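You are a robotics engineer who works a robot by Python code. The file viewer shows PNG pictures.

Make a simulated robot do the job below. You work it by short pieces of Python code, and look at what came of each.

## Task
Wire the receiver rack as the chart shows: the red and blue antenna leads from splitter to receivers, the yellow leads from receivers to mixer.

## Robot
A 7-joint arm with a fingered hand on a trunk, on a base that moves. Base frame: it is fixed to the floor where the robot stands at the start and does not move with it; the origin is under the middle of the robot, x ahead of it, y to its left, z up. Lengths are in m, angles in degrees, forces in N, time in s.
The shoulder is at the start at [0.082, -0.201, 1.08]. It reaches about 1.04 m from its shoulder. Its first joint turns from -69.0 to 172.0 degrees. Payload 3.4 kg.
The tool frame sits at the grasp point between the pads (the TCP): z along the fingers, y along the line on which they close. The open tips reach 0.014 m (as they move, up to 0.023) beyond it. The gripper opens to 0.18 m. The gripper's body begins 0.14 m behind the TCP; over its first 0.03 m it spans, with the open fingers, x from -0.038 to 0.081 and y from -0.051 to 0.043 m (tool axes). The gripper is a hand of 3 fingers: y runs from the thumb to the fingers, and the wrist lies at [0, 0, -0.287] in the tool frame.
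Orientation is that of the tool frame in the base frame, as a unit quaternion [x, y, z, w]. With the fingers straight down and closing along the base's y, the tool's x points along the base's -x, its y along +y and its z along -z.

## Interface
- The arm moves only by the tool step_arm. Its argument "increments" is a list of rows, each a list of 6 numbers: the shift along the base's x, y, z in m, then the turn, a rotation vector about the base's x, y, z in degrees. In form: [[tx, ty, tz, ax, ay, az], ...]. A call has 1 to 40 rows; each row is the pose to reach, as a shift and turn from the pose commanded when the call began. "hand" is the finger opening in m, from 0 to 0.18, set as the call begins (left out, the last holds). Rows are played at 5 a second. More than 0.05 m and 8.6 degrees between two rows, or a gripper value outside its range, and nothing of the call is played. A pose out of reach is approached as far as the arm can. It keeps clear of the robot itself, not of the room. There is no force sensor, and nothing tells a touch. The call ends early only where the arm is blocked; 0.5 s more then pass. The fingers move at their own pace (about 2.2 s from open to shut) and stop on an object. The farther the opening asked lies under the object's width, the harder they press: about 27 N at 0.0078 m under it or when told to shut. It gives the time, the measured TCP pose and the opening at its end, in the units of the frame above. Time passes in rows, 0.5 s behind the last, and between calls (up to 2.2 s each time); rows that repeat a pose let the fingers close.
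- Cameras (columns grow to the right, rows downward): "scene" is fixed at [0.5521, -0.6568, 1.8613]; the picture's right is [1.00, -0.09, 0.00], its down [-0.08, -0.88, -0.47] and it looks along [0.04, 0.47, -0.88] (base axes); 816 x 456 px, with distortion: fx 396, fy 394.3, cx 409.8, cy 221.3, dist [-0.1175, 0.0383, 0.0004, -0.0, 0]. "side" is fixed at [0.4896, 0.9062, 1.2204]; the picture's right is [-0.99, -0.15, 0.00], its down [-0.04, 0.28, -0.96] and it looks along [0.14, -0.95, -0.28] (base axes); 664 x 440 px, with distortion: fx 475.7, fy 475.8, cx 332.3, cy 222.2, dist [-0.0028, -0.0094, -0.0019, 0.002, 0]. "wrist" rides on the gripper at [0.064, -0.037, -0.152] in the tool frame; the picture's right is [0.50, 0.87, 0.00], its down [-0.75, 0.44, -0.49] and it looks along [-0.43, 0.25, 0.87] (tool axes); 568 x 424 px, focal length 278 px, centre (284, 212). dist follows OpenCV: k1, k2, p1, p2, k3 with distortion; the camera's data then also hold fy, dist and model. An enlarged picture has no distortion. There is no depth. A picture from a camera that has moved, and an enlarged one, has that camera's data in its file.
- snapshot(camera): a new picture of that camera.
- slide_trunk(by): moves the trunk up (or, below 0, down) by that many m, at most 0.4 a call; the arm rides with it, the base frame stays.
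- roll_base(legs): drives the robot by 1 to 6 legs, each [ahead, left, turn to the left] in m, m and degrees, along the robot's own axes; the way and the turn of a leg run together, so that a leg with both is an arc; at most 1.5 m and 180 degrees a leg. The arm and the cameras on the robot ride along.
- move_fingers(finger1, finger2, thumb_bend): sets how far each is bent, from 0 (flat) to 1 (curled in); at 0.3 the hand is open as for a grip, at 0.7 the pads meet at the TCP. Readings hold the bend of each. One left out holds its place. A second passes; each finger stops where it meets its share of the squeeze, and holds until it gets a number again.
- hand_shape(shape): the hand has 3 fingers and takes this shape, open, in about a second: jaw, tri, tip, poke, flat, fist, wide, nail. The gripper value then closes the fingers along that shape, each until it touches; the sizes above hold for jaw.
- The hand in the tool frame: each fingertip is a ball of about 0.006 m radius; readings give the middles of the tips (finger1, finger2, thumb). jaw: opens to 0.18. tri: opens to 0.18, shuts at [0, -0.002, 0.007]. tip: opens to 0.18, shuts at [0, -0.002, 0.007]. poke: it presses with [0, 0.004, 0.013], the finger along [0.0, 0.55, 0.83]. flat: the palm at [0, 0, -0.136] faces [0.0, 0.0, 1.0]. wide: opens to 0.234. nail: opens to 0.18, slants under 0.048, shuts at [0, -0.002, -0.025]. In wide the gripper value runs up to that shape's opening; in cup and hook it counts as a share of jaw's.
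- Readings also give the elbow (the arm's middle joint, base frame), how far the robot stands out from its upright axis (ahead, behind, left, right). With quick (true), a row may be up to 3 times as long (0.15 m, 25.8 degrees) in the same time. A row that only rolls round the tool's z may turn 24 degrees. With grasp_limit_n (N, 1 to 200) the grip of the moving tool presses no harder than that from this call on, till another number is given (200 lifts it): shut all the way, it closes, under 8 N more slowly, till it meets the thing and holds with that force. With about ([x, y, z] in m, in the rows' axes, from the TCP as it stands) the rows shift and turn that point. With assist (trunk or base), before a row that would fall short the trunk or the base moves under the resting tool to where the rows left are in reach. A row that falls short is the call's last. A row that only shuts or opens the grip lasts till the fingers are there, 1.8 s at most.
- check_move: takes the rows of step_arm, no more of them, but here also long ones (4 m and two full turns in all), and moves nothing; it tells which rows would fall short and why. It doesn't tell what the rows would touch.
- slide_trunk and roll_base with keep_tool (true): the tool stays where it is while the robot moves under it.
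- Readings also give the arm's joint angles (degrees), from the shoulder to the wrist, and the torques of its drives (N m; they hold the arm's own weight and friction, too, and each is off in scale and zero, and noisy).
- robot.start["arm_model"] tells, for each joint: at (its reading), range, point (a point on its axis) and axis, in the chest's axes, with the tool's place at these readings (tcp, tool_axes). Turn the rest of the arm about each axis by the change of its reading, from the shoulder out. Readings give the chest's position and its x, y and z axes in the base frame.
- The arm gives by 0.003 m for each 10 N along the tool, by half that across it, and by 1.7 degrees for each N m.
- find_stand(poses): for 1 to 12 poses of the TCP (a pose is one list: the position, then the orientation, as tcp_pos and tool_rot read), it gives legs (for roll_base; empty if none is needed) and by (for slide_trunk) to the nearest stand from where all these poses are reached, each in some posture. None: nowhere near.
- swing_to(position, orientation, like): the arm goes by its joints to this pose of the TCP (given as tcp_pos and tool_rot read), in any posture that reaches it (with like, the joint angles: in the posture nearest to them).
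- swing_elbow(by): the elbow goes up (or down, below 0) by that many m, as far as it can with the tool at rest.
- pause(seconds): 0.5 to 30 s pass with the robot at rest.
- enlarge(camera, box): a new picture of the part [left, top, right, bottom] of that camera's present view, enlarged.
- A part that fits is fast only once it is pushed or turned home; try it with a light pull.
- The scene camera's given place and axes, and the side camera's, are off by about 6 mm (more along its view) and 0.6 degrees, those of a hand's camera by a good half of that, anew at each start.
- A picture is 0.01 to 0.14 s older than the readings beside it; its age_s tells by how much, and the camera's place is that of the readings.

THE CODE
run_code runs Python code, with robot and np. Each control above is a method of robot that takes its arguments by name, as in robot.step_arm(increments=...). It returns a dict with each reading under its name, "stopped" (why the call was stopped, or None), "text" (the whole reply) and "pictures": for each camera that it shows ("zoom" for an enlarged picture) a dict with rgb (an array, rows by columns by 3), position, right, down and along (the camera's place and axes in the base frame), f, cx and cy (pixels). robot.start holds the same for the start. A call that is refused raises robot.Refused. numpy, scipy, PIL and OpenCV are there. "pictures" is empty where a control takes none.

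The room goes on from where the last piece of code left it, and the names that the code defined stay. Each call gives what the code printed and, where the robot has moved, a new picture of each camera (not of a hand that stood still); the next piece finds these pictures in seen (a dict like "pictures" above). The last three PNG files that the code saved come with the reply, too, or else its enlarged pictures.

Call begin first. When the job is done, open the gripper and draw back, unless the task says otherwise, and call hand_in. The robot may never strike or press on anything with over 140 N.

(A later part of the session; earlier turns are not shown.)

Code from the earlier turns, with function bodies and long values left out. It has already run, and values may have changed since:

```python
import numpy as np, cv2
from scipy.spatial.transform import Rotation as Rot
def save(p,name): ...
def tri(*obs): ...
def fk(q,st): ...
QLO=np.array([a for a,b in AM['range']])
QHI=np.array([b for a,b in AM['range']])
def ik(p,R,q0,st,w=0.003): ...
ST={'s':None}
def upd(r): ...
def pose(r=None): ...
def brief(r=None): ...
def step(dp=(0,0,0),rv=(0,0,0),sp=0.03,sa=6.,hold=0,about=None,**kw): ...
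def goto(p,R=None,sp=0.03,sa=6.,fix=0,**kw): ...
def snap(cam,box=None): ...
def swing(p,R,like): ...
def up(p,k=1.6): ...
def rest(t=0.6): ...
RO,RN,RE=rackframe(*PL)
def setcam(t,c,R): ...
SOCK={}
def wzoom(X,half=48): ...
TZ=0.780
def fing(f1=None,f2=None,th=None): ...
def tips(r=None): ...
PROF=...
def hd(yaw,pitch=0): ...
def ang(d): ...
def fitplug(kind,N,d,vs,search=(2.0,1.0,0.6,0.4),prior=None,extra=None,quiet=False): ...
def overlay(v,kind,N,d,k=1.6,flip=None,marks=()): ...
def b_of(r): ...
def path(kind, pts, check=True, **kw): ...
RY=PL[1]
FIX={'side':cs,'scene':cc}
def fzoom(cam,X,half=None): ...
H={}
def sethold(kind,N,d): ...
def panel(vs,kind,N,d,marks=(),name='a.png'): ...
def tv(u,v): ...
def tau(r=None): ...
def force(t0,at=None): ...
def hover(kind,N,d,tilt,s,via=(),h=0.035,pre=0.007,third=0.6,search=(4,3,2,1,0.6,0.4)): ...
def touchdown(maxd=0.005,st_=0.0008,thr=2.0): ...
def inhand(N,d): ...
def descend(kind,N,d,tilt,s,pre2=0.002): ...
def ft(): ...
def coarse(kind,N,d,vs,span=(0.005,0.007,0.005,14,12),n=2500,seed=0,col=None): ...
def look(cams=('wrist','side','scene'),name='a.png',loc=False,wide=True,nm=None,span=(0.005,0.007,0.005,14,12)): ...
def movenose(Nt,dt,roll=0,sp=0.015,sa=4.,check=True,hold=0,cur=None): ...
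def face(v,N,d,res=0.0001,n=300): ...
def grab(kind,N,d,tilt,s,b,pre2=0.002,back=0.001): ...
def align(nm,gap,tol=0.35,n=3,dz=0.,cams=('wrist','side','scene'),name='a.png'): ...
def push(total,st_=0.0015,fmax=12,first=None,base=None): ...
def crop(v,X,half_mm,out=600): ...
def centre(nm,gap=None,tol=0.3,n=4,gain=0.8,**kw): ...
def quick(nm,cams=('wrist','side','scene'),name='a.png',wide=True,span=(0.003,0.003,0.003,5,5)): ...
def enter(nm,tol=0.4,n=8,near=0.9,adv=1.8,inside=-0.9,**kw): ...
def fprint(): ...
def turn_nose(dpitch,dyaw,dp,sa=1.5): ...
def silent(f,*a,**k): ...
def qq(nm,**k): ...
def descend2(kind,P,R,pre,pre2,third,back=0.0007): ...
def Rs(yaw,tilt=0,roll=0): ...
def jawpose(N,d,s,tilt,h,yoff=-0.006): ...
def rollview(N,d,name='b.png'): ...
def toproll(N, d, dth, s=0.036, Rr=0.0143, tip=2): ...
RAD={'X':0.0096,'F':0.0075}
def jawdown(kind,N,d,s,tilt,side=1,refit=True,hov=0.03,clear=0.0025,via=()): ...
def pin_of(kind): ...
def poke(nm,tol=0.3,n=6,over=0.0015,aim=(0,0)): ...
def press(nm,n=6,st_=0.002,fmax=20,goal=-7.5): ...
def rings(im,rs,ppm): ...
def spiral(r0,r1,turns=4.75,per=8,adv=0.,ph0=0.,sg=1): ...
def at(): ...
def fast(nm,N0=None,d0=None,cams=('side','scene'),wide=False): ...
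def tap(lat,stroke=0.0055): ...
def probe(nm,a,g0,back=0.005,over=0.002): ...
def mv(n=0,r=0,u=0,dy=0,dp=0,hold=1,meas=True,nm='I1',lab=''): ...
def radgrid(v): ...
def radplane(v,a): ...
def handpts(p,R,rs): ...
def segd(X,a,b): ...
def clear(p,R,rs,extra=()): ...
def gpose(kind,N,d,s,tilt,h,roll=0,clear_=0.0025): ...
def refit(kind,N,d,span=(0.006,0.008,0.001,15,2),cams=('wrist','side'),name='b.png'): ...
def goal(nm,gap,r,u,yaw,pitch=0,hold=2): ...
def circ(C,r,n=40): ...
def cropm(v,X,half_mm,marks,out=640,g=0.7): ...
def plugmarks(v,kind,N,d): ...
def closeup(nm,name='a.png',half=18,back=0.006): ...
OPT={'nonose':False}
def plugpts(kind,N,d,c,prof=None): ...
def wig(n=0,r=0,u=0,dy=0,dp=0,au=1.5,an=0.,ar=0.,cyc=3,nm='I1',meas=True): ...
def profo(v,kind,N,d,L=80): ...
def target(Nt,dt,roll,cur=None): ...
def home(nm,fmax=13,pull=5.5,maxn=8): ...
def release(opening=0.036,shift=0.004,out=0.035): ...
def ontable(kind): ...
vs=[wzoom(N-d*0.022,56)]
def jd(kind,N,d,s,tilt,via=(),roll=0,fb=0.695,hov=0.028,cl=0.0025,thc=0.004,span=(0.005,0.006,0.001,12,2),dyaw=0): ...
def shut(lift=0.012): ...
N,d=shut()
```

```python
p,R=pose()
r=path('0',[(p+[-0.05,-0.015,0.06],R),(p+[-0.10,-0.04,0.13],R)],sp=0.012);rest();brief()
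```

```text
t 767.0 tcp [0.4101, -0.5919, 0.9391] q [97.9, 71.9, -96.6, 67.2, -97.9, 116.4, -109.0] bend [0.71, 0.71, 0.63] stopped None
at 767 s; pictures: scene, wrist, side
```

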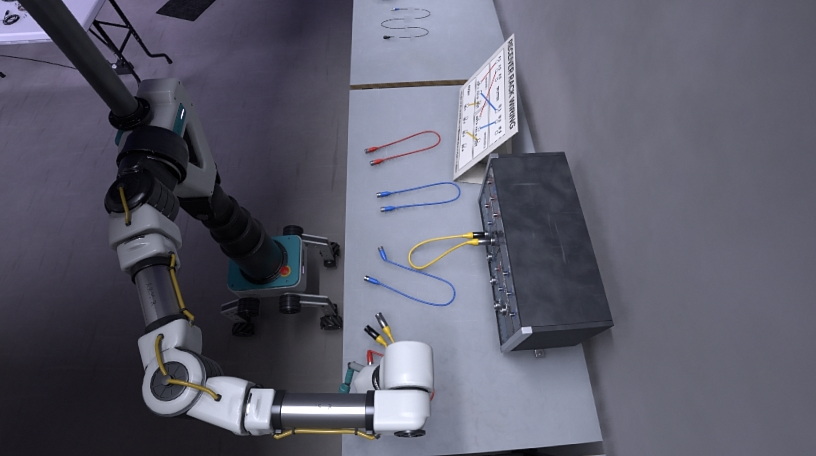

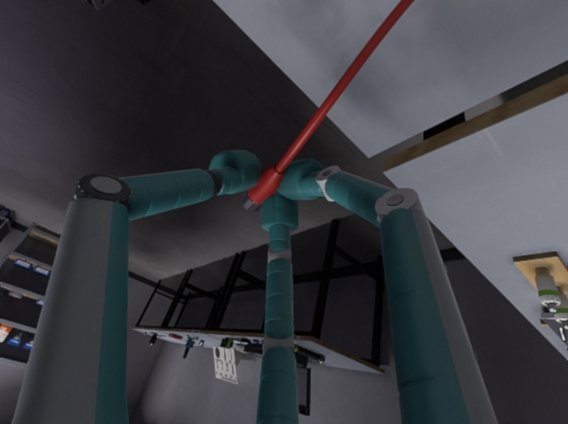

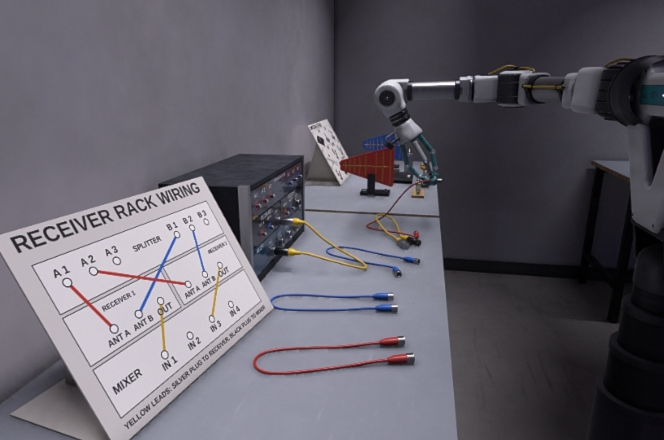

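```python
save(up(snap('side',[345,170,455,255]),1.8),'a.png')
```

```text
at 767 s; pictures: a.png
```

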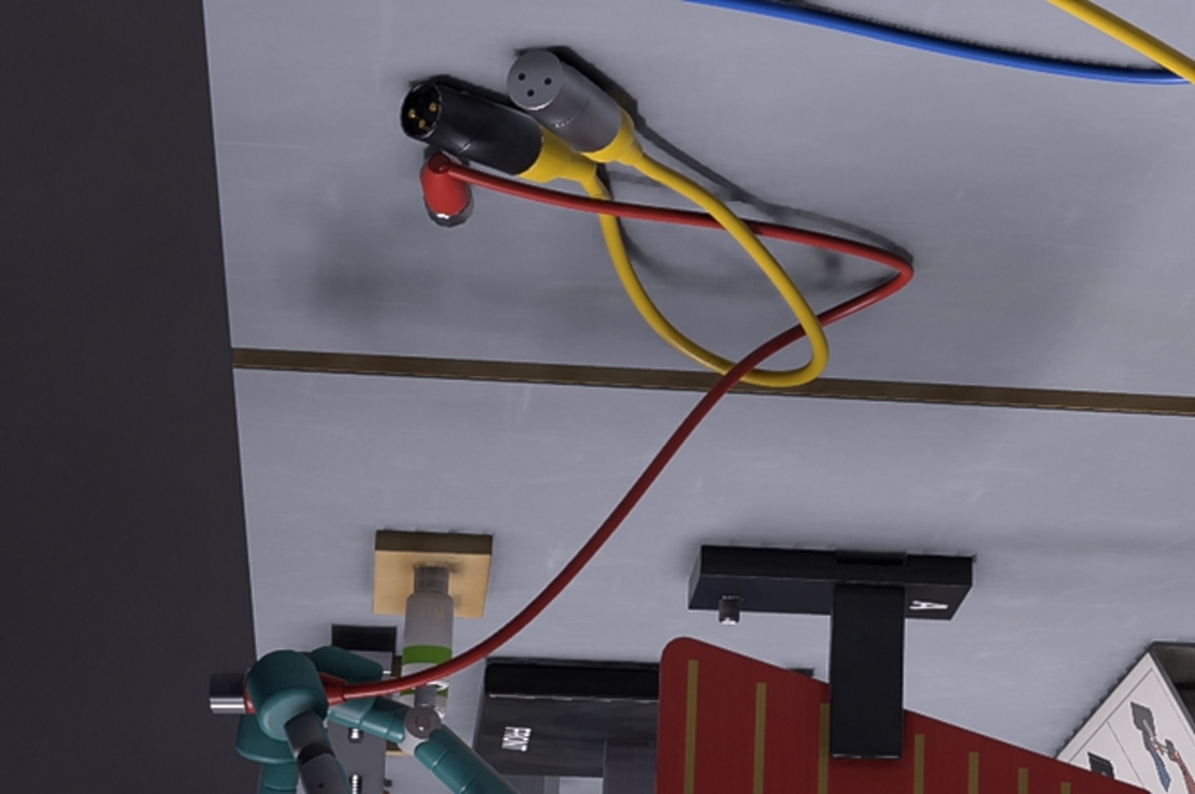

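```python
p,R=pose()
r=path('0',[(p+[-0.03,0.02,0.06],R),(p+[-0.04,0.05,0.13],R)],sp=0.010);rest(1);brief()
save(cv2.resize(snap('side',[325,115,495,255])['rgb'],None,fx=1.6,fy=1.6),'a.png')
```

```text
NOT MOVED: would fall short: row 13, 14, 15, 16 (row 13: joint 3, 6 at its end (1 is at the shoulder); short by 0.006 m and 0.0 degrees; another posture of the arm reaches the last pose; with assist the robot looks for a place from which the rows are in reach)
t 768.0 tcp [0.4102, -0.5919, 0.939] q [97.9, 71.9, -96.6, 67.2, -97.9, 116.4, -109.0] bend [0.71, 0.71, 0.63] stopped None
at 768 s; pictures: scene, wrist, side, a.png
```

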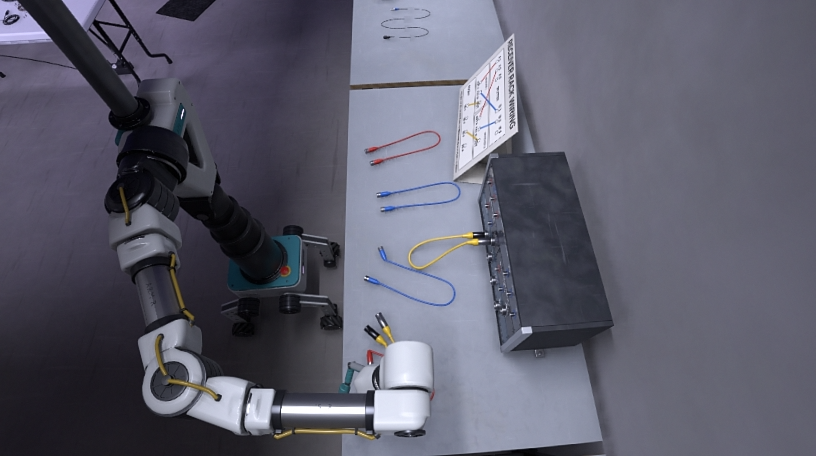

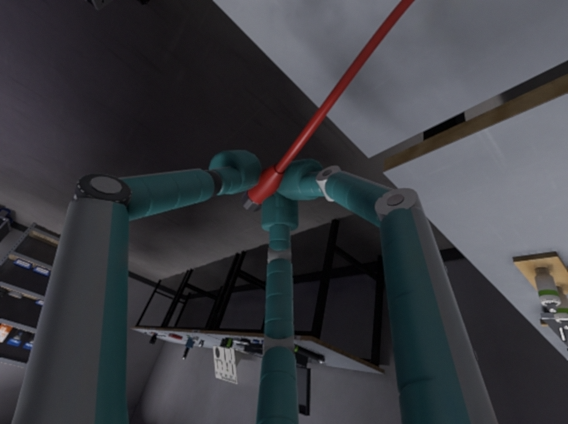

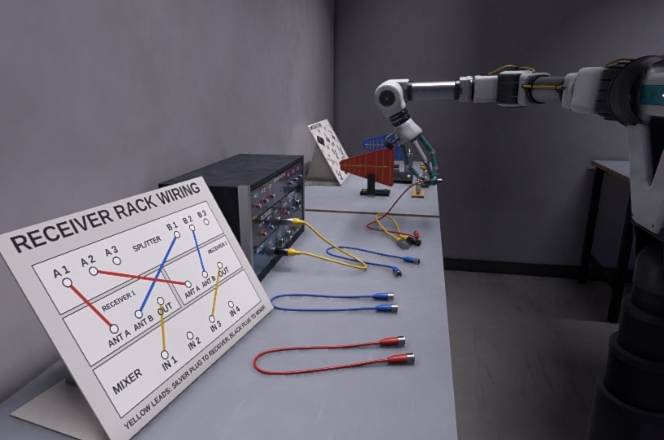

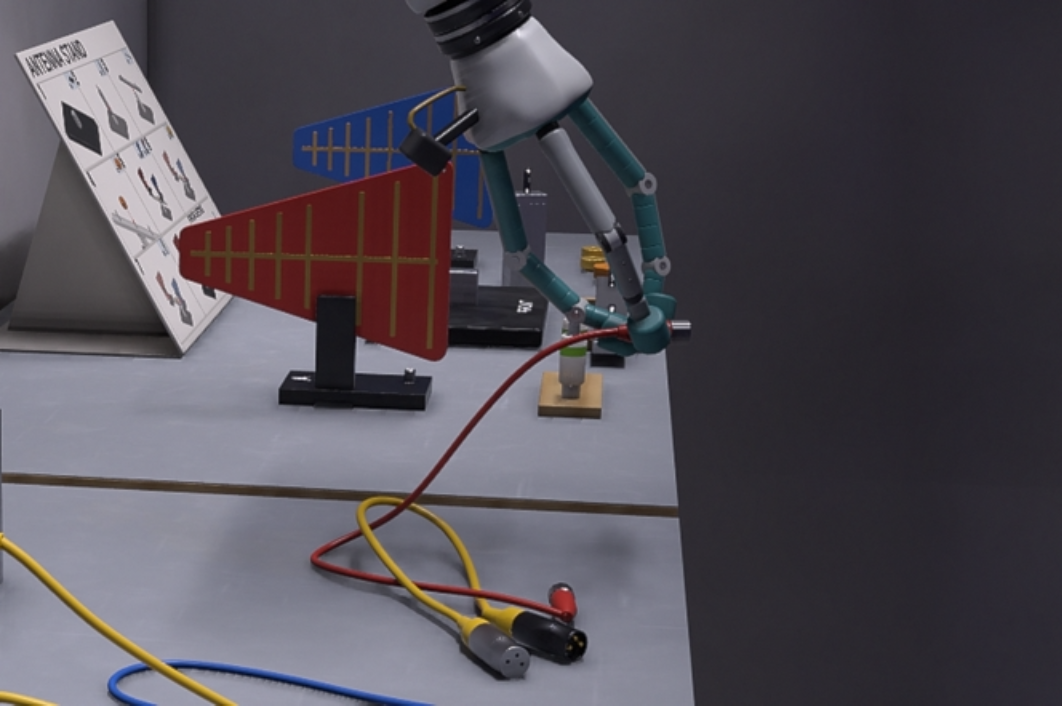

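```python
p,R=pose()
r=path('0',[(p+[-0.03,0.02,0.06],Rs(185,12)),(p+[-0.04,0.05,0.13],Rs(180,0))],sp=0.010,sa=3);rest(1);brief()
save(cv2.resize(snap('side',[325,115,495,255])['rgb'],None,fx=1.6,fy=1.6),'a.png')
```

```text
t 772.5 tcp [0.3675, -0.5439, 1.0671] q [108.2, 93.5, -80.3, 96.5, -88.5, 114.1, -86.9] bend [0.71, 0.71, 0.63] stopped None
at 773 s; pictures: scene, wrist, side, a.png
```

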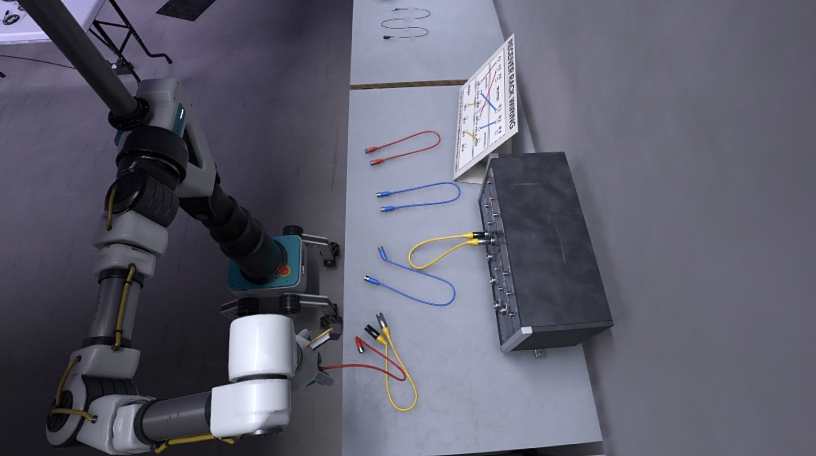

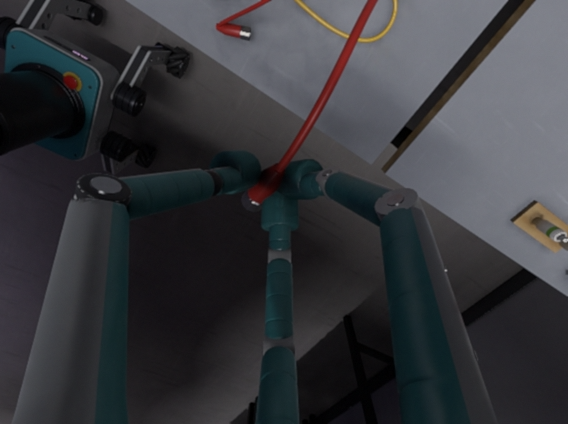

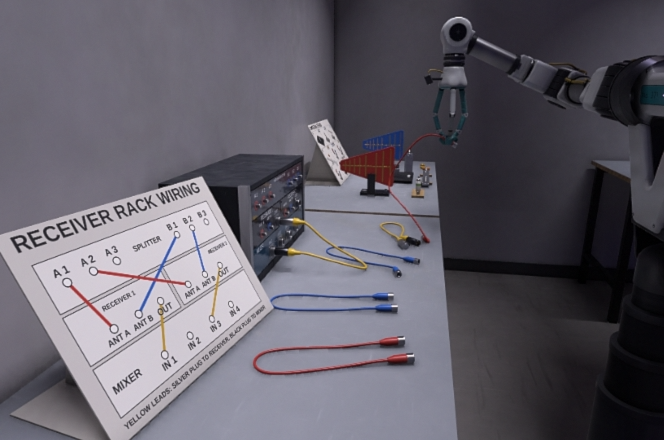

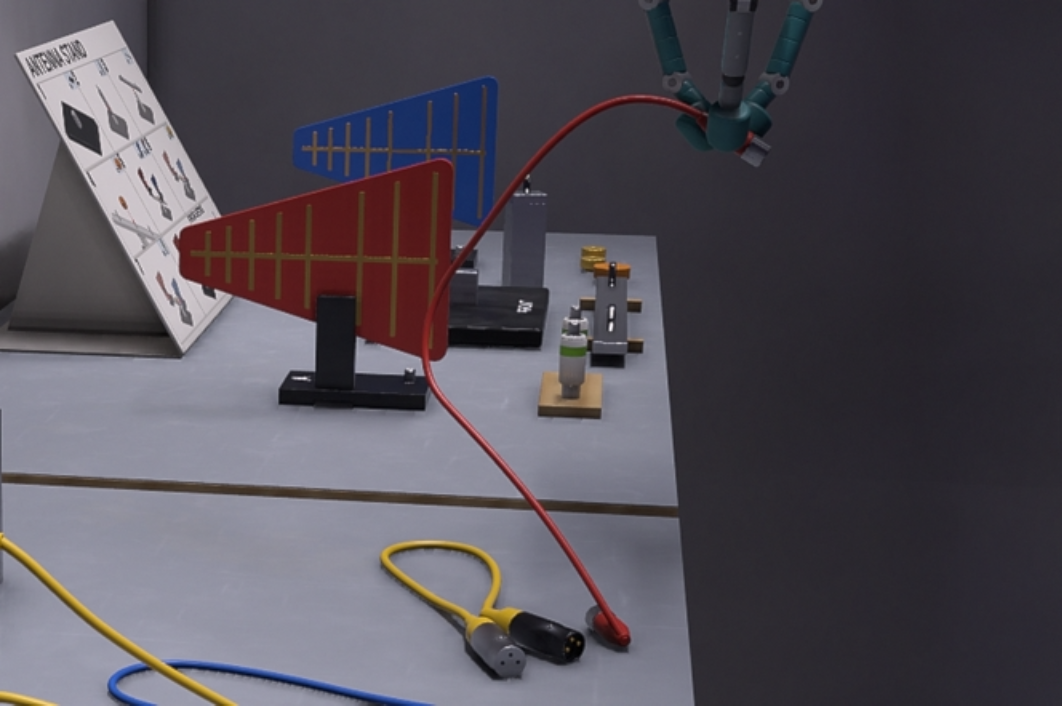

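```python
r=upd(robot.slide_trunk(by=0.12));rest(1);brief();print(r['trunk travel left (down, up)'],r['elbow'])
save(cv2.resize(snap('side',[305,65,535,255])['rgb'],None,fx=1.4,fy=1.4),'a.png')
```

```text
t 775.6 tcp [0.3687, -0.5436, 1.1881] q [73.3, 91.9, -50.6, 94.5, -88.0, 112.0, -86.9] bend [0.71, 0.71, 0.63] stopped None
[-0.433, 0.109] [0.0404, -0.5882, 1.3471]
at 776 s; pictures: scene, wrist, side, a.png
```

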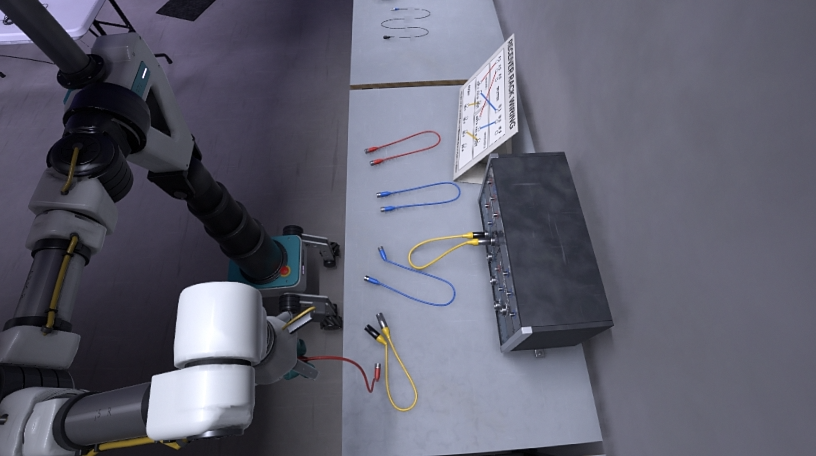

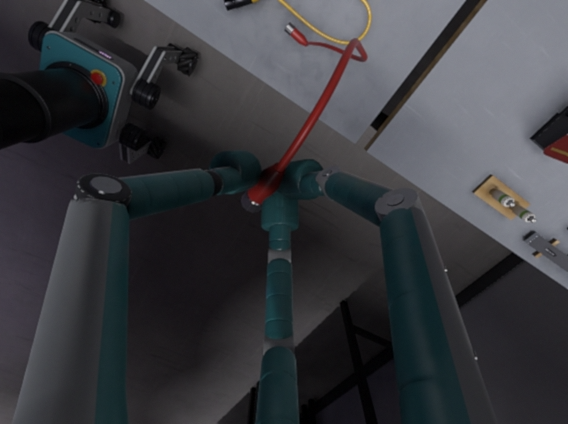

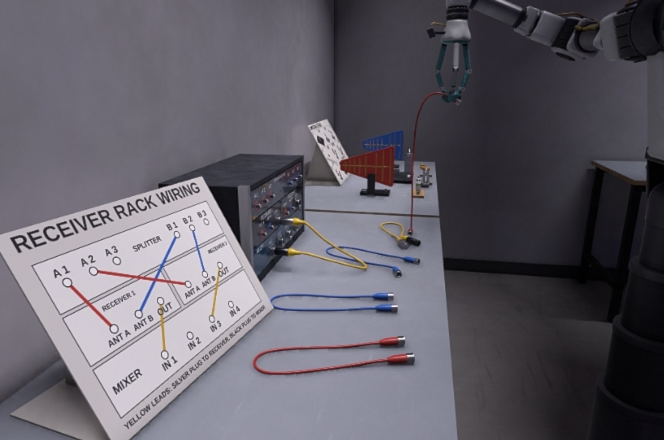

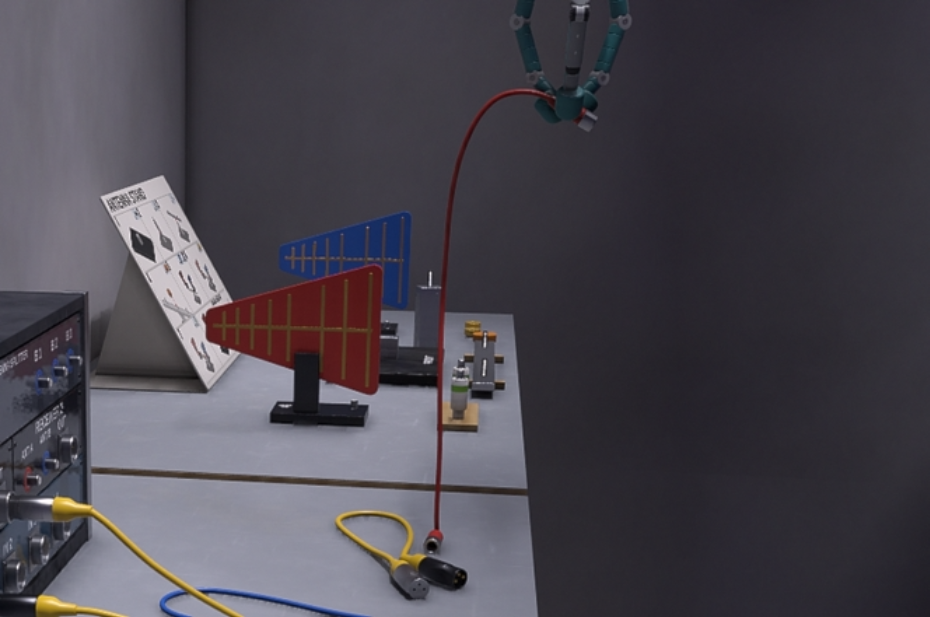

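```python
r=upd(robot.slide_trunk(by=0.09));brief()
r=path('0',[(np.array([0.42,-0.48,1.32]),Rs(150,8)),(np.array([0.50,-0.30,1.33]),Rs(80,20)),(np.array([0.62,-0.10,1.33]),Rs(5,30))],sp=0.015,sa=4);rest(2);brief()
```

```text
t 777.3 tcp [0.3673, -0.5434, 1.2751] q [51.3, 92.4, -30.1, 94.2, -87.2, 110.9, -86.9] bend [0.71, 0.71, 0.63] stopped None
t 792.0 tcp [0.6216, -0.099, 1.332] q [-43.1, 147.3, 52.6, 97.0, -76.6, 59.2, 141.5] bend [0.71, 0.71, 0.63] stopped None
at 792 s; pictures: scene, wrist, side
```

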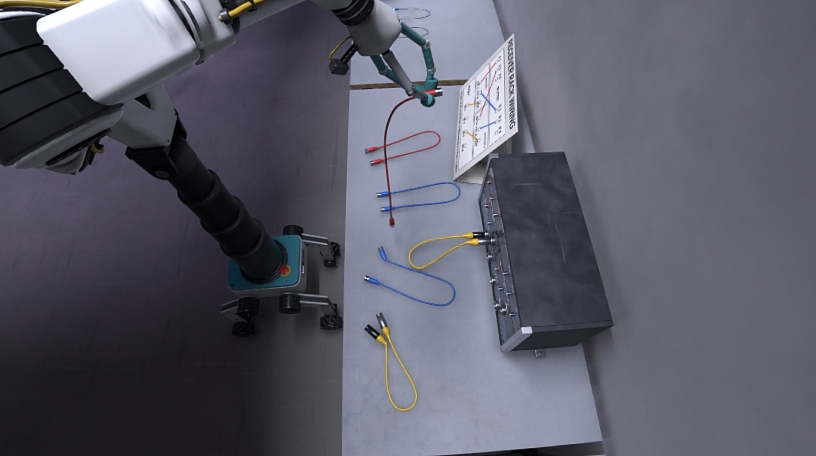

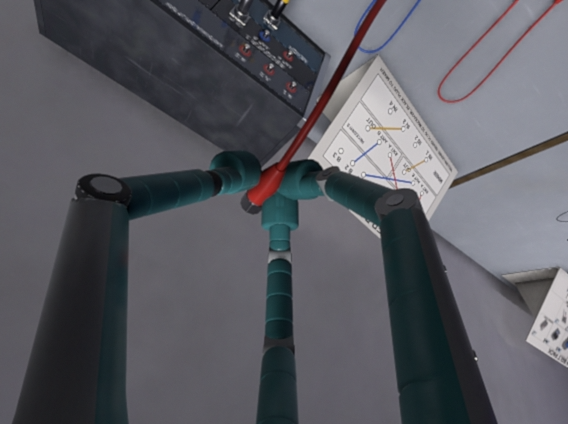

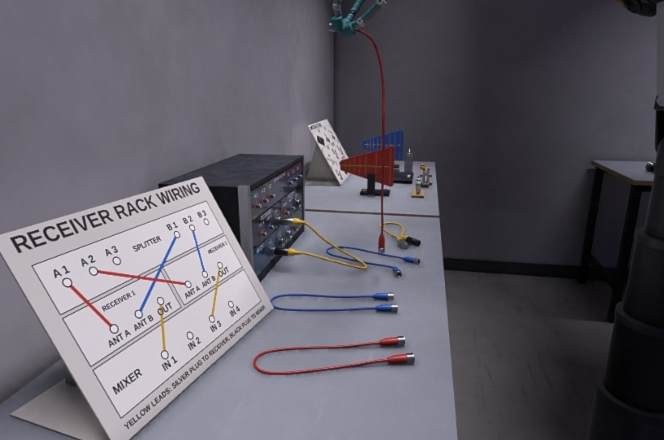

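```python
sc=setcam(dict(snap('scene')),*FIX['scene']);sd=setcam(dict(snap('side')),*FIX['side'])
X,res=tri((sc,(392,226)),(sd,(381,252)));print(X,res)
p,R=pose();step([0.535-X[0],-0.085-X[1],0],sp=0.008);rest(1)
r=upd(robot.slide_trunk(by=-(X[2]-TZ)+0.002));rest(0.5);brief()
step([0.05,0,-0.05],sp=0.008);brief()
r=upd(robot.slide_trunk(by=-0.21+(X[2]-TZ)));rest(0.5);brief();print(r['trunk travel left (down, up)'],r['elbow'])
```

```text
[ 0.535  -0.1286  0.8535] [0.0009, 0.0009]
t 797.7 tcp [0.6207, -0.0557, 1.2604] q [-60.2, 147.0, 77.6, 94.9, -90.6, 75.5, 147.5] bend [0.71, 0.71, 0.63] stopped None
t 799.4 tcp [0.6426, -0.0569, 1.2386] q [-66.6, 147.0, 82.5, 92.2, -95.4, 77.0, 145.7] bend [0.71, 0.71, 0.63] stopped None
t 802.4 tcp [0.6418, -0.0581, 1.1022] q [-57.4, 147.0, 75.0, 94.9, -90.7, 72.7, 147.7] bend [0.71, 0.71, 0.63] stopped None
[-0.317, 0.226] [0.338, -0.3836, 1.3699]
at 803 s; pictures: scene, wrist, side
```

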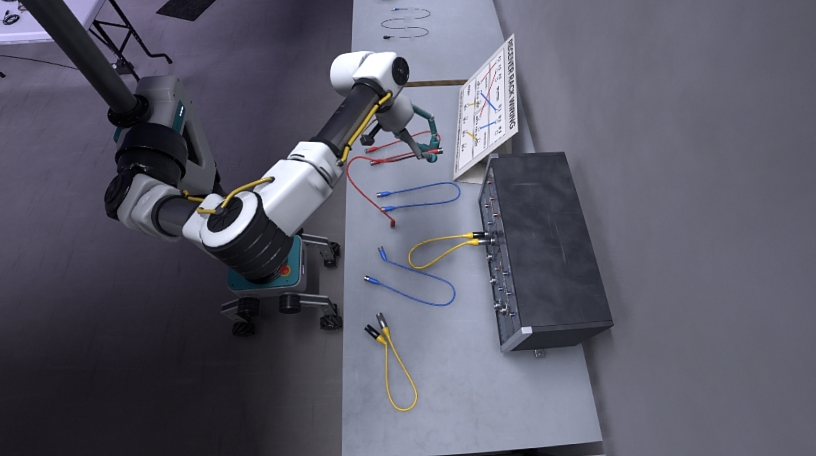

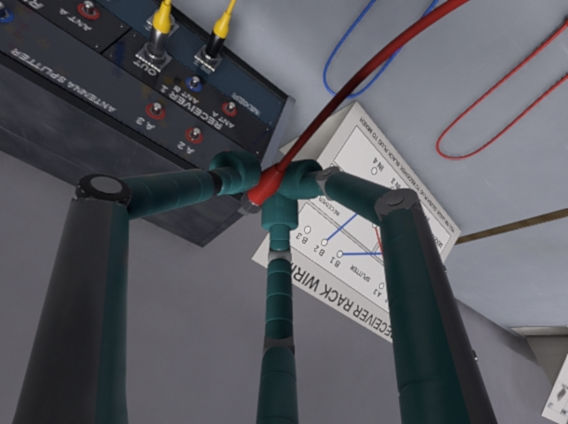

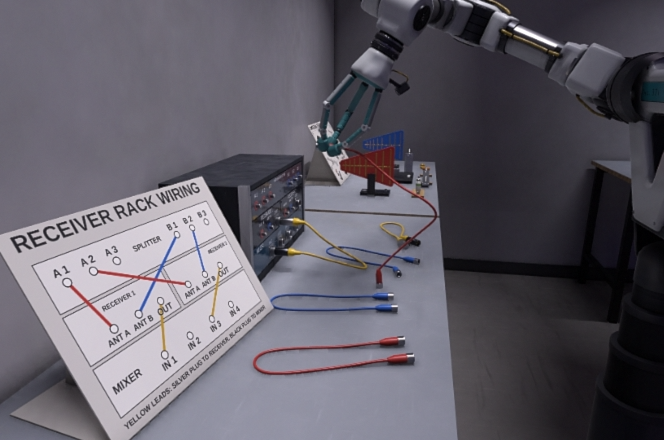

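```python
r=upd(robot.swing_elbow(by=-0.18));brief();print(r['elbow'])
p,R=pose()
r=path('0',[(np.array([0.70,-0.085,0.98]),Rs(0,30)),(np.array([0.735,-0.10,0.90]),Rs(RY,31))],sp=0.012);rest();brief();print(ST['s']['elbow'])
```

```text
t 803.5 tcp [0.6429, -0.0569, 1.1022] q [-64.3, 145.8, 84.9, 95.3, -96.3, 79.1, 147.4] bend [0.71, 0.71, 0.63] stopped None
[0.3468, -0.3896, 1.335]
NOT MOVED: would fall short: row 9, 10, 11, 12, 13, 14, 15, 16, 17, 18, 19, 20 (row 9: joint 1, 2 at its end (1 is at the shoulder); short by 0.012 m and 1.0 degrees; another posture of the arm reaches the last pose; with assist the robot looks for a place from which the rows are in reach)
t 804.5 tcp [0.6431, -0.0568, 1.1018] q [-64.3, 145.8, 84.9, 95.4, -96.4, 79.1, 147.5] bend [0.71, 0.71, 0.63] stopped None
[0.3472, -0.3896, 1.3357]
at 805 s; pictures: scene, wrist, side
```

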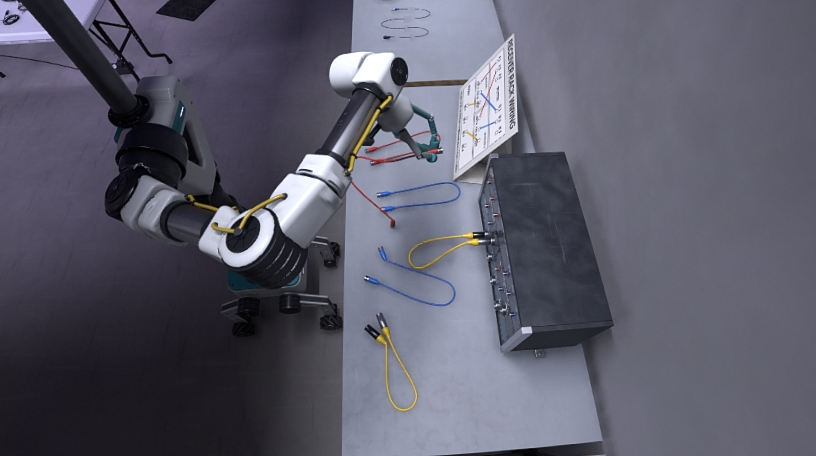

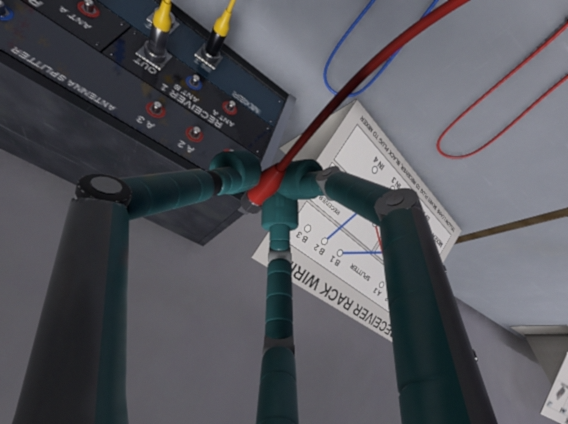

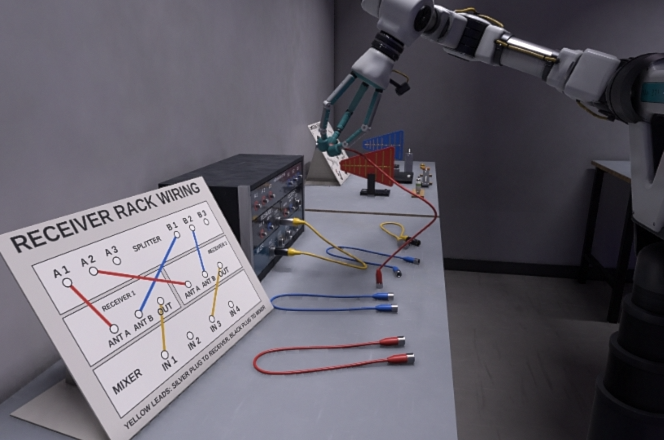

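```python
st=ST['s'];q0=np.array(st['joint angles']);p0,R0,_,_=fk(q0,st)
print(np.c_[QLO,QHI].T)
def jac(q,st):
    p,R,pts,axs=fk(q,st);return np.array([np.r_[np.cross(a,p-x),a] for a,x in zip(axs,pts)]).T,p,R,pts
def selfmotion(q0,st,sg,n=400,ds=2.):
    q=np.array(q0,float);p0,R0,_,_=fk(q,st);out=[];prev=None
    for i in range(n):
        J,p,R,pts=jac(q,st);v=np.linalg.svd(J)[2][-1]
        v=v*(sg*np.sign(v[0]) if prev is None else np.sign(v@prev));prev=v;q=q+v*ds
        for _ in range(2):
            J,p,R,pts=jac(q,st);q=q+np.degrees(np.linalg.pinv(J)@np.r_[p0-p,Rot.from_matrix(R0@R.T).as_rotvec()])
        out.append((q.copy(),pts[3]))
    return out
SM=selfmotion(q0,st,1,n=200)
for q,el in SM[::8]: print(q.round(0),el.round(3),'OK' if ((q>QLO)&(q<QHI)).all() else 'lim')
```

```text
[[ -66.  -23. -147.    2. -164. -115. -172.]
 [ 170.  147.  147.  144.  164.  115.  172.]]
[-63. 146.  84.  95. -96.  78. 148.] [ 0.35  -0.389  1.339] OK
[-56. 147.  73.  95. -90.  71. 148.] [ 0.337 -0.382  1.376] lim
[-48. 150.  63.  95. -84.  64. 148.] [ 0.322 -0.369  1.412] lim
[-42. 153.  53.  96. -77.  57. 146.] [ 0.306 -0.35   1.445] lim
[-36. 157.  43.  96. -69.  50. 143.] [ 0.289 -0.327  1.475] lim
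[-31. 162.  35.  97. -61.  43. 139.] [ 0.273 -0.3    1.5  ] lim
[-27. 167.  27.  98. -51.  37. 134.] [ 0.258 -0.271  1.519] lim
[-24. 172.  21.  99. -41.  31. 127.] [ 0.245 -0.244  1.533] lim
[-22. 176.  16. 101. -30.  27. 118.] [ 0.234 -0.219  1.542] lim
[-21. 179.  12. 103. -19.  24. 109.] [ 0.225 -0.196  1.548] lim
[-19. 183.   8. 105.  -7.  22. 100.] [ 0.217 -0.176  1.552] lim
[-18. 186.   6. 108.   4.  20.  90.] [ 0.209 -0.156  1.553] lim
[-17. 189.   4. 110.  16.  19.  80.] [ 0.203 -0.137  1.554] lim
[-16. 192.   2. 112.  28.  19.  70.] [ 0.196 -0.116  1.552] lim
[-15. 196.   0. 114.  39.  20.  60.] [ 0.19  -0.094  1.549] lim
[-15. 200.  -2. 116.  51.  22.  51.] [ 0.183 -0.066  1.542] lim
[-14. 206.  -4. 117.  63.  26.  43.] [ 0.176 -0.032  1.529] lim
[-15. 214.  -9. 117.  73.  32.  37.] [0.171 0.01  1.506] lim
[-16. 222. -15. 118.  80.  41.  34.] [0.168 0.052 1.473] lim
[-20. 230. -23. 118.  86.  50.  32.] [0.17  0.087 1.433] lim
[-26. 236. -33. 118.  90.  57.  32.] [0.175 0.112 1.394] lim
[-34. 241. -44. 118.  94.  64.  32.] [0.182 0.127 1.358] lim
[-42. 245. -55. 118.  97.  70.  33.] [0.188 0.137 1.327] lim
[-52. 247. -67. 118.  99.  74.  33.] [0.195 0.142 1.301] lim
[-62. 248. -79. 118. 101.  79.  34.] [0.202 0.144 1.277] lim
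at 805 s; pictures: none, as the robot has not moved
```

```python
SM=selfmotion(q0,st,-1,n=200)
for q,el in SM[::10]: print(q.round(0),el.round(3),'OK' if ((q>QLO)&(q<QHI)).all() else 'lim')
qn,err=ik(p0,R0,[71,39.5,-57,82,-125,85,126],st);print(qn.round(1),err,fk(qn,st)[2][3])
for f in np.linspace(0,1,11):
    q=q0+(qn-q0)*f;p,R,pts,_=fk(q,st);print(round(f,1),p.round(3),round(np.degrees(Rot.from_matrix(R@R0.T).magnitude())),pts[3].round(2))
```

```text
[-65. 146.  86.  95. -97.  80. 147.] [ 0.354 -0.39   1.329] OK
[ -75.  146.  100.   96. -104.   88.  146.] [ 0.368 -0.389  1.282] lim
[ -85.  148.  113.   96. -112.   97.  143.] [ 0.38  -0.38   1.234] lim
[ -93.  151.  126.   97. -120.  105.  139.] [ 0.389 -0.362  1.187] lim
[-101.  156.  137.   98. -129.  113.  134.] [ 0.395 -0.336  1.142] lim
[-108.  162.  148.   99. -139.  120.  127.] [ 0.397 -0.301  1.102] lim
[-113.  169.  157.  101. -151.  126.  118.] [ 0.394 -0.262  1.069] lim
[-117.  176.  165.  103. -163.  130.  108.] [ 0.388 -0.219  1.044] lim
[-120.  183.  172.  106. -176.  133.   97.] [ 0.379 -0.175  1.027] lim
[-122.  191.  178.  109. -189.  133.   86.] [ 0.367 -0.128  1.018] lim
[-123.  199.  183.  111. -202.  132.   75.] [ 0.352 -0.079  1.017] lim
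[-124.  207.  189.  113. -214.  128.   64.] [ 0.333 -0.028  1.026] lim
[-123.  217.  196.  115. -226.  122.   55.] [0.31  0.025 1.048] lim
[-120.  227.  205.  116. -236.  114.   48.] [0.285 0.071 1.083] lim
[-114.  235.  216.  117. -243.  106.   43.] [0.261 0.106 1.126] lim
[-104.  242.  229.  117. -248.   98.   39.] [0.242 0.127 1.167] lim
[ -93.  245.  243.  117. -252.   92.   37.] [0.227 0.138 1.202] lim
[ -81.  247.  258.  117. -255.   86.   36.] [0.216 0.143 1.232] lim
[ -69.  248.  273.  118. -258.   82.   35.] [0.207 0.145 1.261] lim
[ -56.  247.  287.  118. -260.   76.   34.] [0.198 0.143 1.289] lim
[ 108.3   34.4  -85.    95.6 -101.8   85.5  146.4] 0.00010898098144056156 [ 0.3634 -0.3905  1.2984]
0.0 [ 0.641 -0.052  1.103] 0 [ 0.35 -0.39  1.33]
0.1 [ 0.665 -0.238  1.166] 19 [ 0.27 -0.45  1.39]
0.2 [ 0.633 -0.406  1.206] 34 [ 0.18 -0.51  1.39]
0.3 [ 0.576 -0.526  1.196] 46 [ 0.11 -0.55  1.36]
0.4 [ 0.536 -0.579  1.14 ] 53 [ 0.07 -0.58  1.29]
0.5 [ 0.535 -0.559  1.069] 56 [ 0.07 -0.58  1.22]
0.6 [ 0.57  -0.478  1.019] 53 [ 0.11 -0.58  1.16]
0.7 [ 0.614 -0.358  1.009] 46 [ 0.19 -0.55  1.13]
0.8 [ 0.641 -0.228  1.031] 34 [ 0.27 -0.51  1.15]
0.9 [ 0.646 -0.119  1.067] 19 [ 0.33 -0.45  1.21]
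1.0 [ 0.641 -0.052  1.103] 0 [ 0.36 -0.39  1.3 ]
at 805 s; pictures: none, as the robot has not moved
```

```python
r=upd(robot.slide_trunk(by=0.21));rest(0.5);brief();print(r['trunk travel left (down, up)'])
st=ST['s'];q0=np.array(st['joint angles']);p0,R0,_,_=fk(q0,st)
def track(q,p,R,st,n=15):
    pa,Ra,_,_=fk(q,st);rv=Rot.from_matrix(R@Ra.T).as_rotvec();out=[]
    for f in np.linspace(0,1,n+1)[1:]:
        q,err=ik(pa+(p-pa)*f,Rot.from_rotvec(rv*f).as_matrix()@Ra,q,st);out.append((q,err))
    return out
for P,R in[((0.52,-0.35,1.31),Rs(30,30)),((0.52,-0.45,1.31),Rs(30,30)),((0.50,-0.50,1.31),Rs(30,30)),((0.46,-0.45,1.31),Rs(60,30)),((0.46,-0.5,1.31),Rs(20,30))]:
    q,err=track(q0,np.array(P),R,st)[-1];print(P,q.round(0),round(err,4))
    for sg in(1,-1):
        SM=selfmotion(q,st,sg,n=150);ok=[((a>QLO)&(a<QHI)).all() for a,_ in SM];k=ok.index(False) if False in ok else len(ok)
        print('   ',sg,k,SM[max(k-1,0)][0].round(0),'minJ2',round(min(a[1] for a,_ in SM[:max(k,1)])))
```

```text
t 807.9 tcp [0.6424, -0.0581, 1.2382] q [-65.9, 147.0, 82.0, 92.1, -94.7, 76.7, 145.5] bend [0.71, 0.71, 0.63] stopped None
[-0.454, 0.088]
(0.52, -0.35, 1.31) [ -8. 110.  22. 100. -61.  69.  76.] 0.0
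    1 47 [  1. 146. -20. 108.  -9.  43.  37.] minJ2 111
    -1 48 [-65. 101.  94.  99. -77.  86.  83.] minJ2 101
(0.52, -0.45, 1.31) [  3. 110.   6.  89. -55.  72.  60.] 0.0
    1 46 [ -1. 146. -31.  99.   1.  49.  20.] minJ2 110
    -1 59 [-65.  97.  93.  87. -76.  90.  68.] minJ2 97
(0.5, -0.5, 1.31) [ 12. 111.  -8.  85. -51.  73.  51.] 0.0
    1 71 [-65.  93.  94.  83. -76.  93.  61.] minJ2 93
    -1 44 [ -1. 146. -38.  96.   5.  53.  12.] minJ2 112
(0.46, -0.45, 1.31) [  8. 116. -10.  85. -36.  80.  19.] 0.0
    1 71 [-65.  95.  91.  82. -65. 101.  35.] minJ2 95
    -1 35 [ -4. 146. -37.  93.   6.  69. -15.] minJ2 117
(0.46, -0.5, 1.31) [ 32. 112. -22.  95. -57.  71.  65.] 0.0
    1 98 [ 170.   94. -133.   93.  -82.   97.   74.] minJ2 93
    -1 42 [ 10. 146. -41. 104.  -5.  47.  27.] minJ2 113
at 808 s; pictures: scene, wrist, side
```

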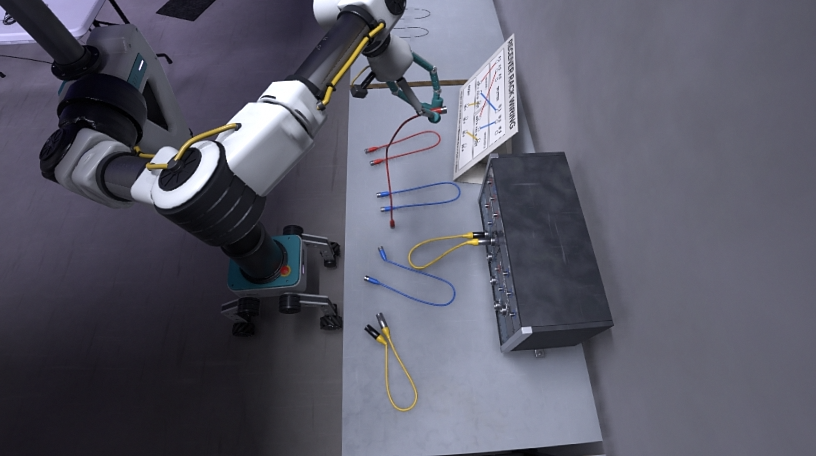

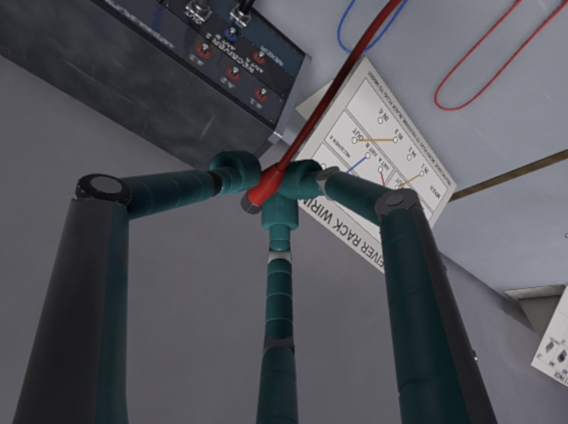

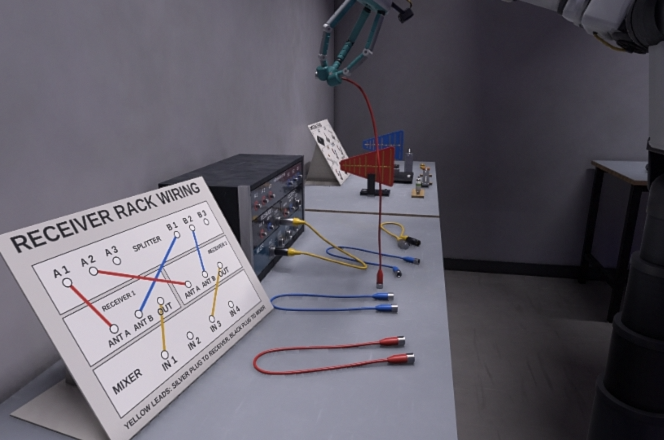

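```python
P=np.array([0.48,-0.50,1.31]);Rw=Rs(25,30)
qa,err=track(q0,P,Rw,st)[-1];print(qa.round(0),err)
qb,err=ik(P,Rw,np.r_[20,68,-20,qa[3],-90,105,qa[6]],st);print(qb.round(0),err)
for f in np.linspace(0,1,6):
    q=qa+(qb-qa)*f;p,R,pts,_=fk(q,st);print(round(f,1),p.round(3),round(np.degrees(Rot.from_matrix(R@Rw.T).magnitude())),pts[3].round(2))
for q,err in track(qb,np.array([0.62,-0.06,1.31]),Rs(5,30),st,n=8): print(q.round(0),round(err,4))
```

```text
[ 23. 112. -16.  90. -54.  72.  58.] 3.659519596301232e-06
[ 52.  89. -20.  89. -78.  94.  68.] 0.0002348751014995346
0.0 [ 0.48 -0.5   1.31] 0 [-0.   -0.56  1.48]
0.2 [ 0.473 -0.505  1.308] 1 [-0.   -0.57  1.45]
0.4 [ 0.47  -0.507  1.306] 1 [ 0.01 -0.58  1.43]
0.6 [ 0.47  -0.507  1.305] 1 [ 0.02 -0.58  1.4 ]
0.8 [ 0.474 -0.504  1.306] 1 [ 0.03 -0.59  1.38]
1.0 [ 0.48 -0.5   1.31] 0 [ 0.05 -0.59  1.36]
[ 86.  86. -54.  95. -81.  93.  79.] 0.0001
[111.  82. -81.  99. -81.  89.  90.] 0.0
[120.  76. -91. 102. -82.  85. 101.] 0.0
[122.  69. -95. 103. -84.  83. 111.] 0.0
[122.  60. -96. 103. -85.  82. 121.] 0.0
[122.  52. -97. 101. -86.  81. 130.] 0.0
[122.  43. -99.  97. -87.  80. 137.] 0.0001
[ 122.   33. -100.   91.  -87.   79.  143.] 0.0001
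at 808 s; pictures: none, as the robot has not moved
```

```python
r=path('0',[(np.array([0.61,-0.07,1.31]),Rs(5,30)),(P,Rw)],sp=0.015,sa=4);rest();brief()
if r is not None:
    st=ST['s'];p,R=pose();qa=np.array(st['joint angles']);p_,R_,_,_=fk(qa,st)
    SM=selfmotion(qb,st,1,n=25);like=SM[-1][0];print(like.round(0))
    ex=max(np.linalg.norm(fk(qa+(like-qa)*f,st)[0]-p_) for f in np.linspace(0,1,11));print('excursion',ex)
    if ex<0.06: swing(p,R,like);rest();brief()
```

```text
t 816.8 tcp [0.4807, -0.4992, 1.3106] q [-34.4, 90.6, 66.1, 90.1, -78.3, 93.5, 69.2] bend [0.71, 0.71, 0.63] stopped None
[ 87.  90. -56.  89. -78.  93.  67.]
excursion 0.008985765154493532
t 822.7 tcp [0.4804, -0.4989, 1.3107] q [-34.3, 90.7, 65.7, 90.1, -78.1, 93.3, 69.4] bend [0.71, 0.71, 0.63] stopped None
at 823 s; pictures: scene, wrist, side
```

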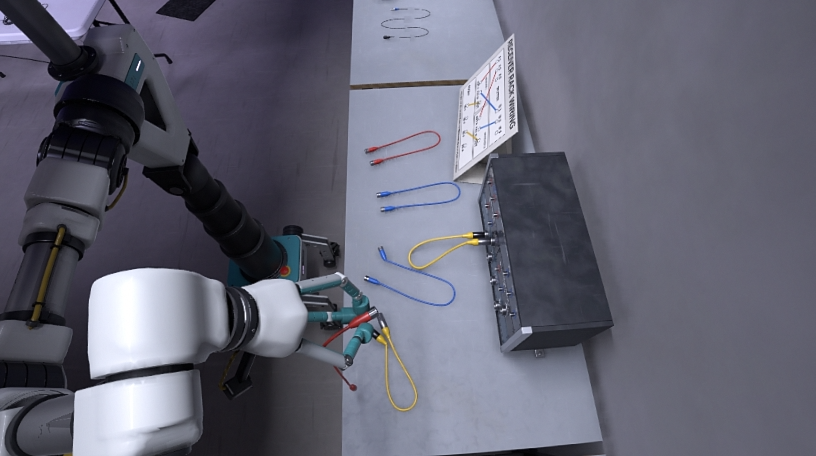

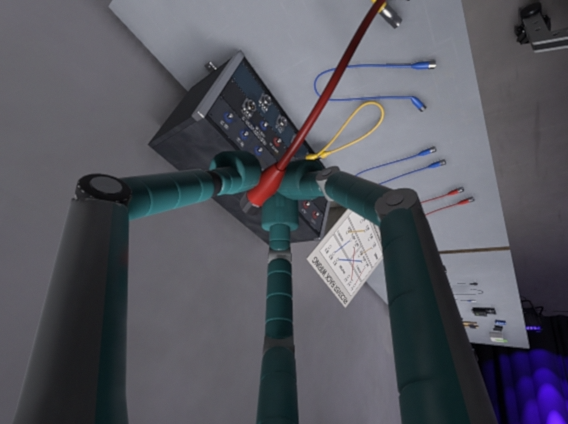

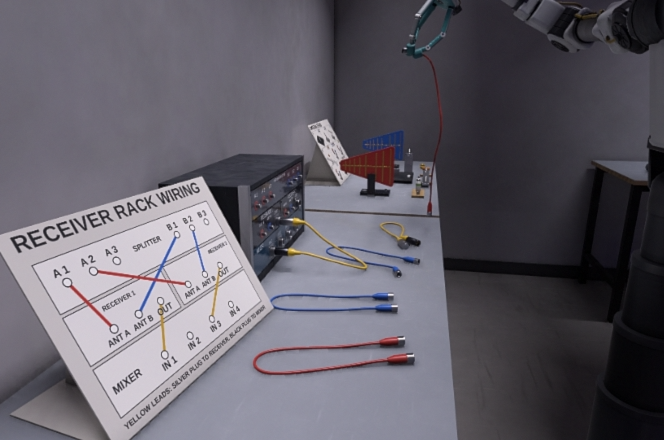

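```python
st=ST['s'];qa=np.array(st['joint angles']);p,R=pose()
P2=np.array([0.52,-0.39,1.305]);R2=Rs(20,30)
like,err=ik(P2,R2,[105,75,-75,97,-85,92,88],st);print(like.round(0),err)
for f in np.linspace(0,1,6): print(fk(qa+(like-qa)*f,st)[0].round(3))
r=swing(P2,R2,like);print(r['text'][:300]);rest();brief()
```

```text
[116.  81. -88.  99. -81.  87.  90.] 3.126053857780407e-05
[ 0.478 -0.496  1.314]
[ 0.479 -0.49   1.3  ]
[ 0.489 -0.468  1.289]
[ 0.503 -0.435  1.286]
[ 0.515 -0.405  1.292]
[ 0.52  -0.39   1.305]
clock: 828.9
tcp_pos: [0.52, -0.3902, 1.304]
tool_rot: [-0.169, 0.951, 0.047, 0.253]
finger_gap: 0.0149
shape: jaw
bend: [0.71, 0.71, 0.63]
fingertips: [[0.0026, 0.0015, 0.0068], [-0.0044, 0.0018, 0.0065], [-0.0003, -0.0198, 0.0056]]
joint angles: [63.0, 75.5, -27.0, 101.3, -90.9, 97.1, 91.6]
joint 
t 829.7 tcp [0.5203, -0.3898, 1.3043] q [63.1, 75.4, -27.0, 101.2, -91.0, 97.2, 91.6] bend [0.71, 0.71, 0.63] stopped None
at 830 s; pictures: scene, wrist, side
```

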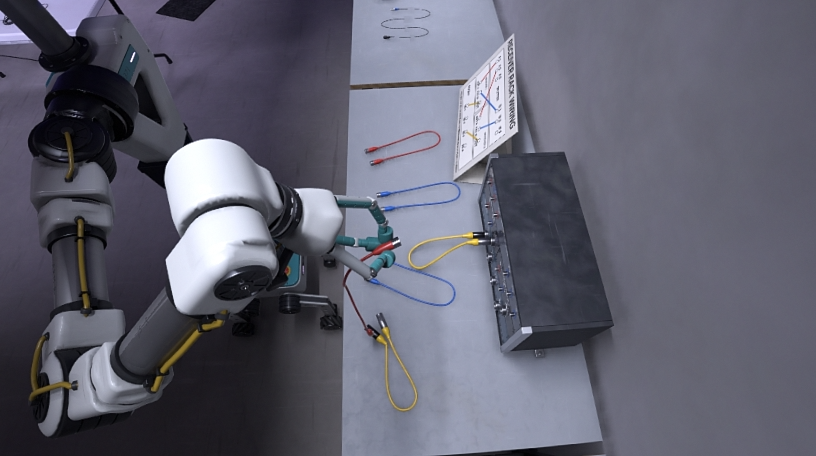

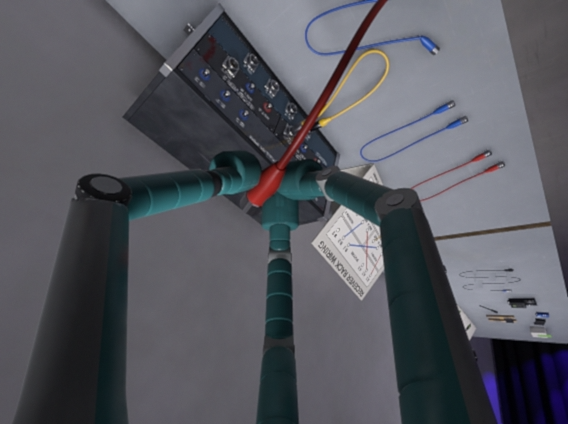

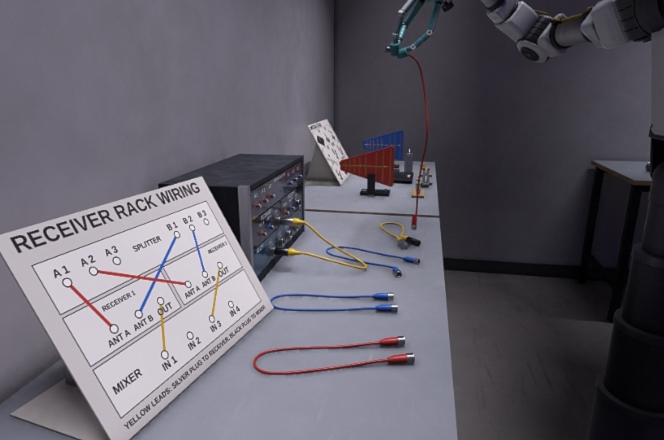

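```python
r=path('0',[(np.array([0.64,-0.058,1.305]),Rs(5,30))],sp=0.015,sa=4);rest(2);brief()
r=upd(robot.slide_trunk(by=-0.14));rest(0.5);brief();print(r['trunk travel left (down, up)'])
r=path('0',[(np.array([0.70,-0.08,1.03]),Rs(0,30)),(np.array([0.735,-0.10,0.90]),Rs(RY,31))],sp=0.012);rest();brief();print(ST['s']['elbow'])
```

```text
t 839.8 tcp [0.6387, -0.0586, 1.3054] q [87.6, 26.5, -52.9, 91.2, -118.9, 107.3, 136.2] bend [0.71, 0.71, 0.63] stopped None
t 842.9 tcp [0.6388, -0.0586, 1.1658] q [90.2, 27.2, -53.0, 93.4, -117.9, 108.1, 137.8] bend [0.71, 0.71, 0.63] stopped None
[-0.335, 0.207]
t 849.3 tcp [0.7346, -0.0993, 0.9] q [72.1, 30.4, -65.6, 83.3, -133.2, 80.4, 139.2] bend [0.71, 0.71, 0.63] stopped None
[0.362, -0.3719, 1.1181]
at 850 s; pictures: scene, wrist, side
```

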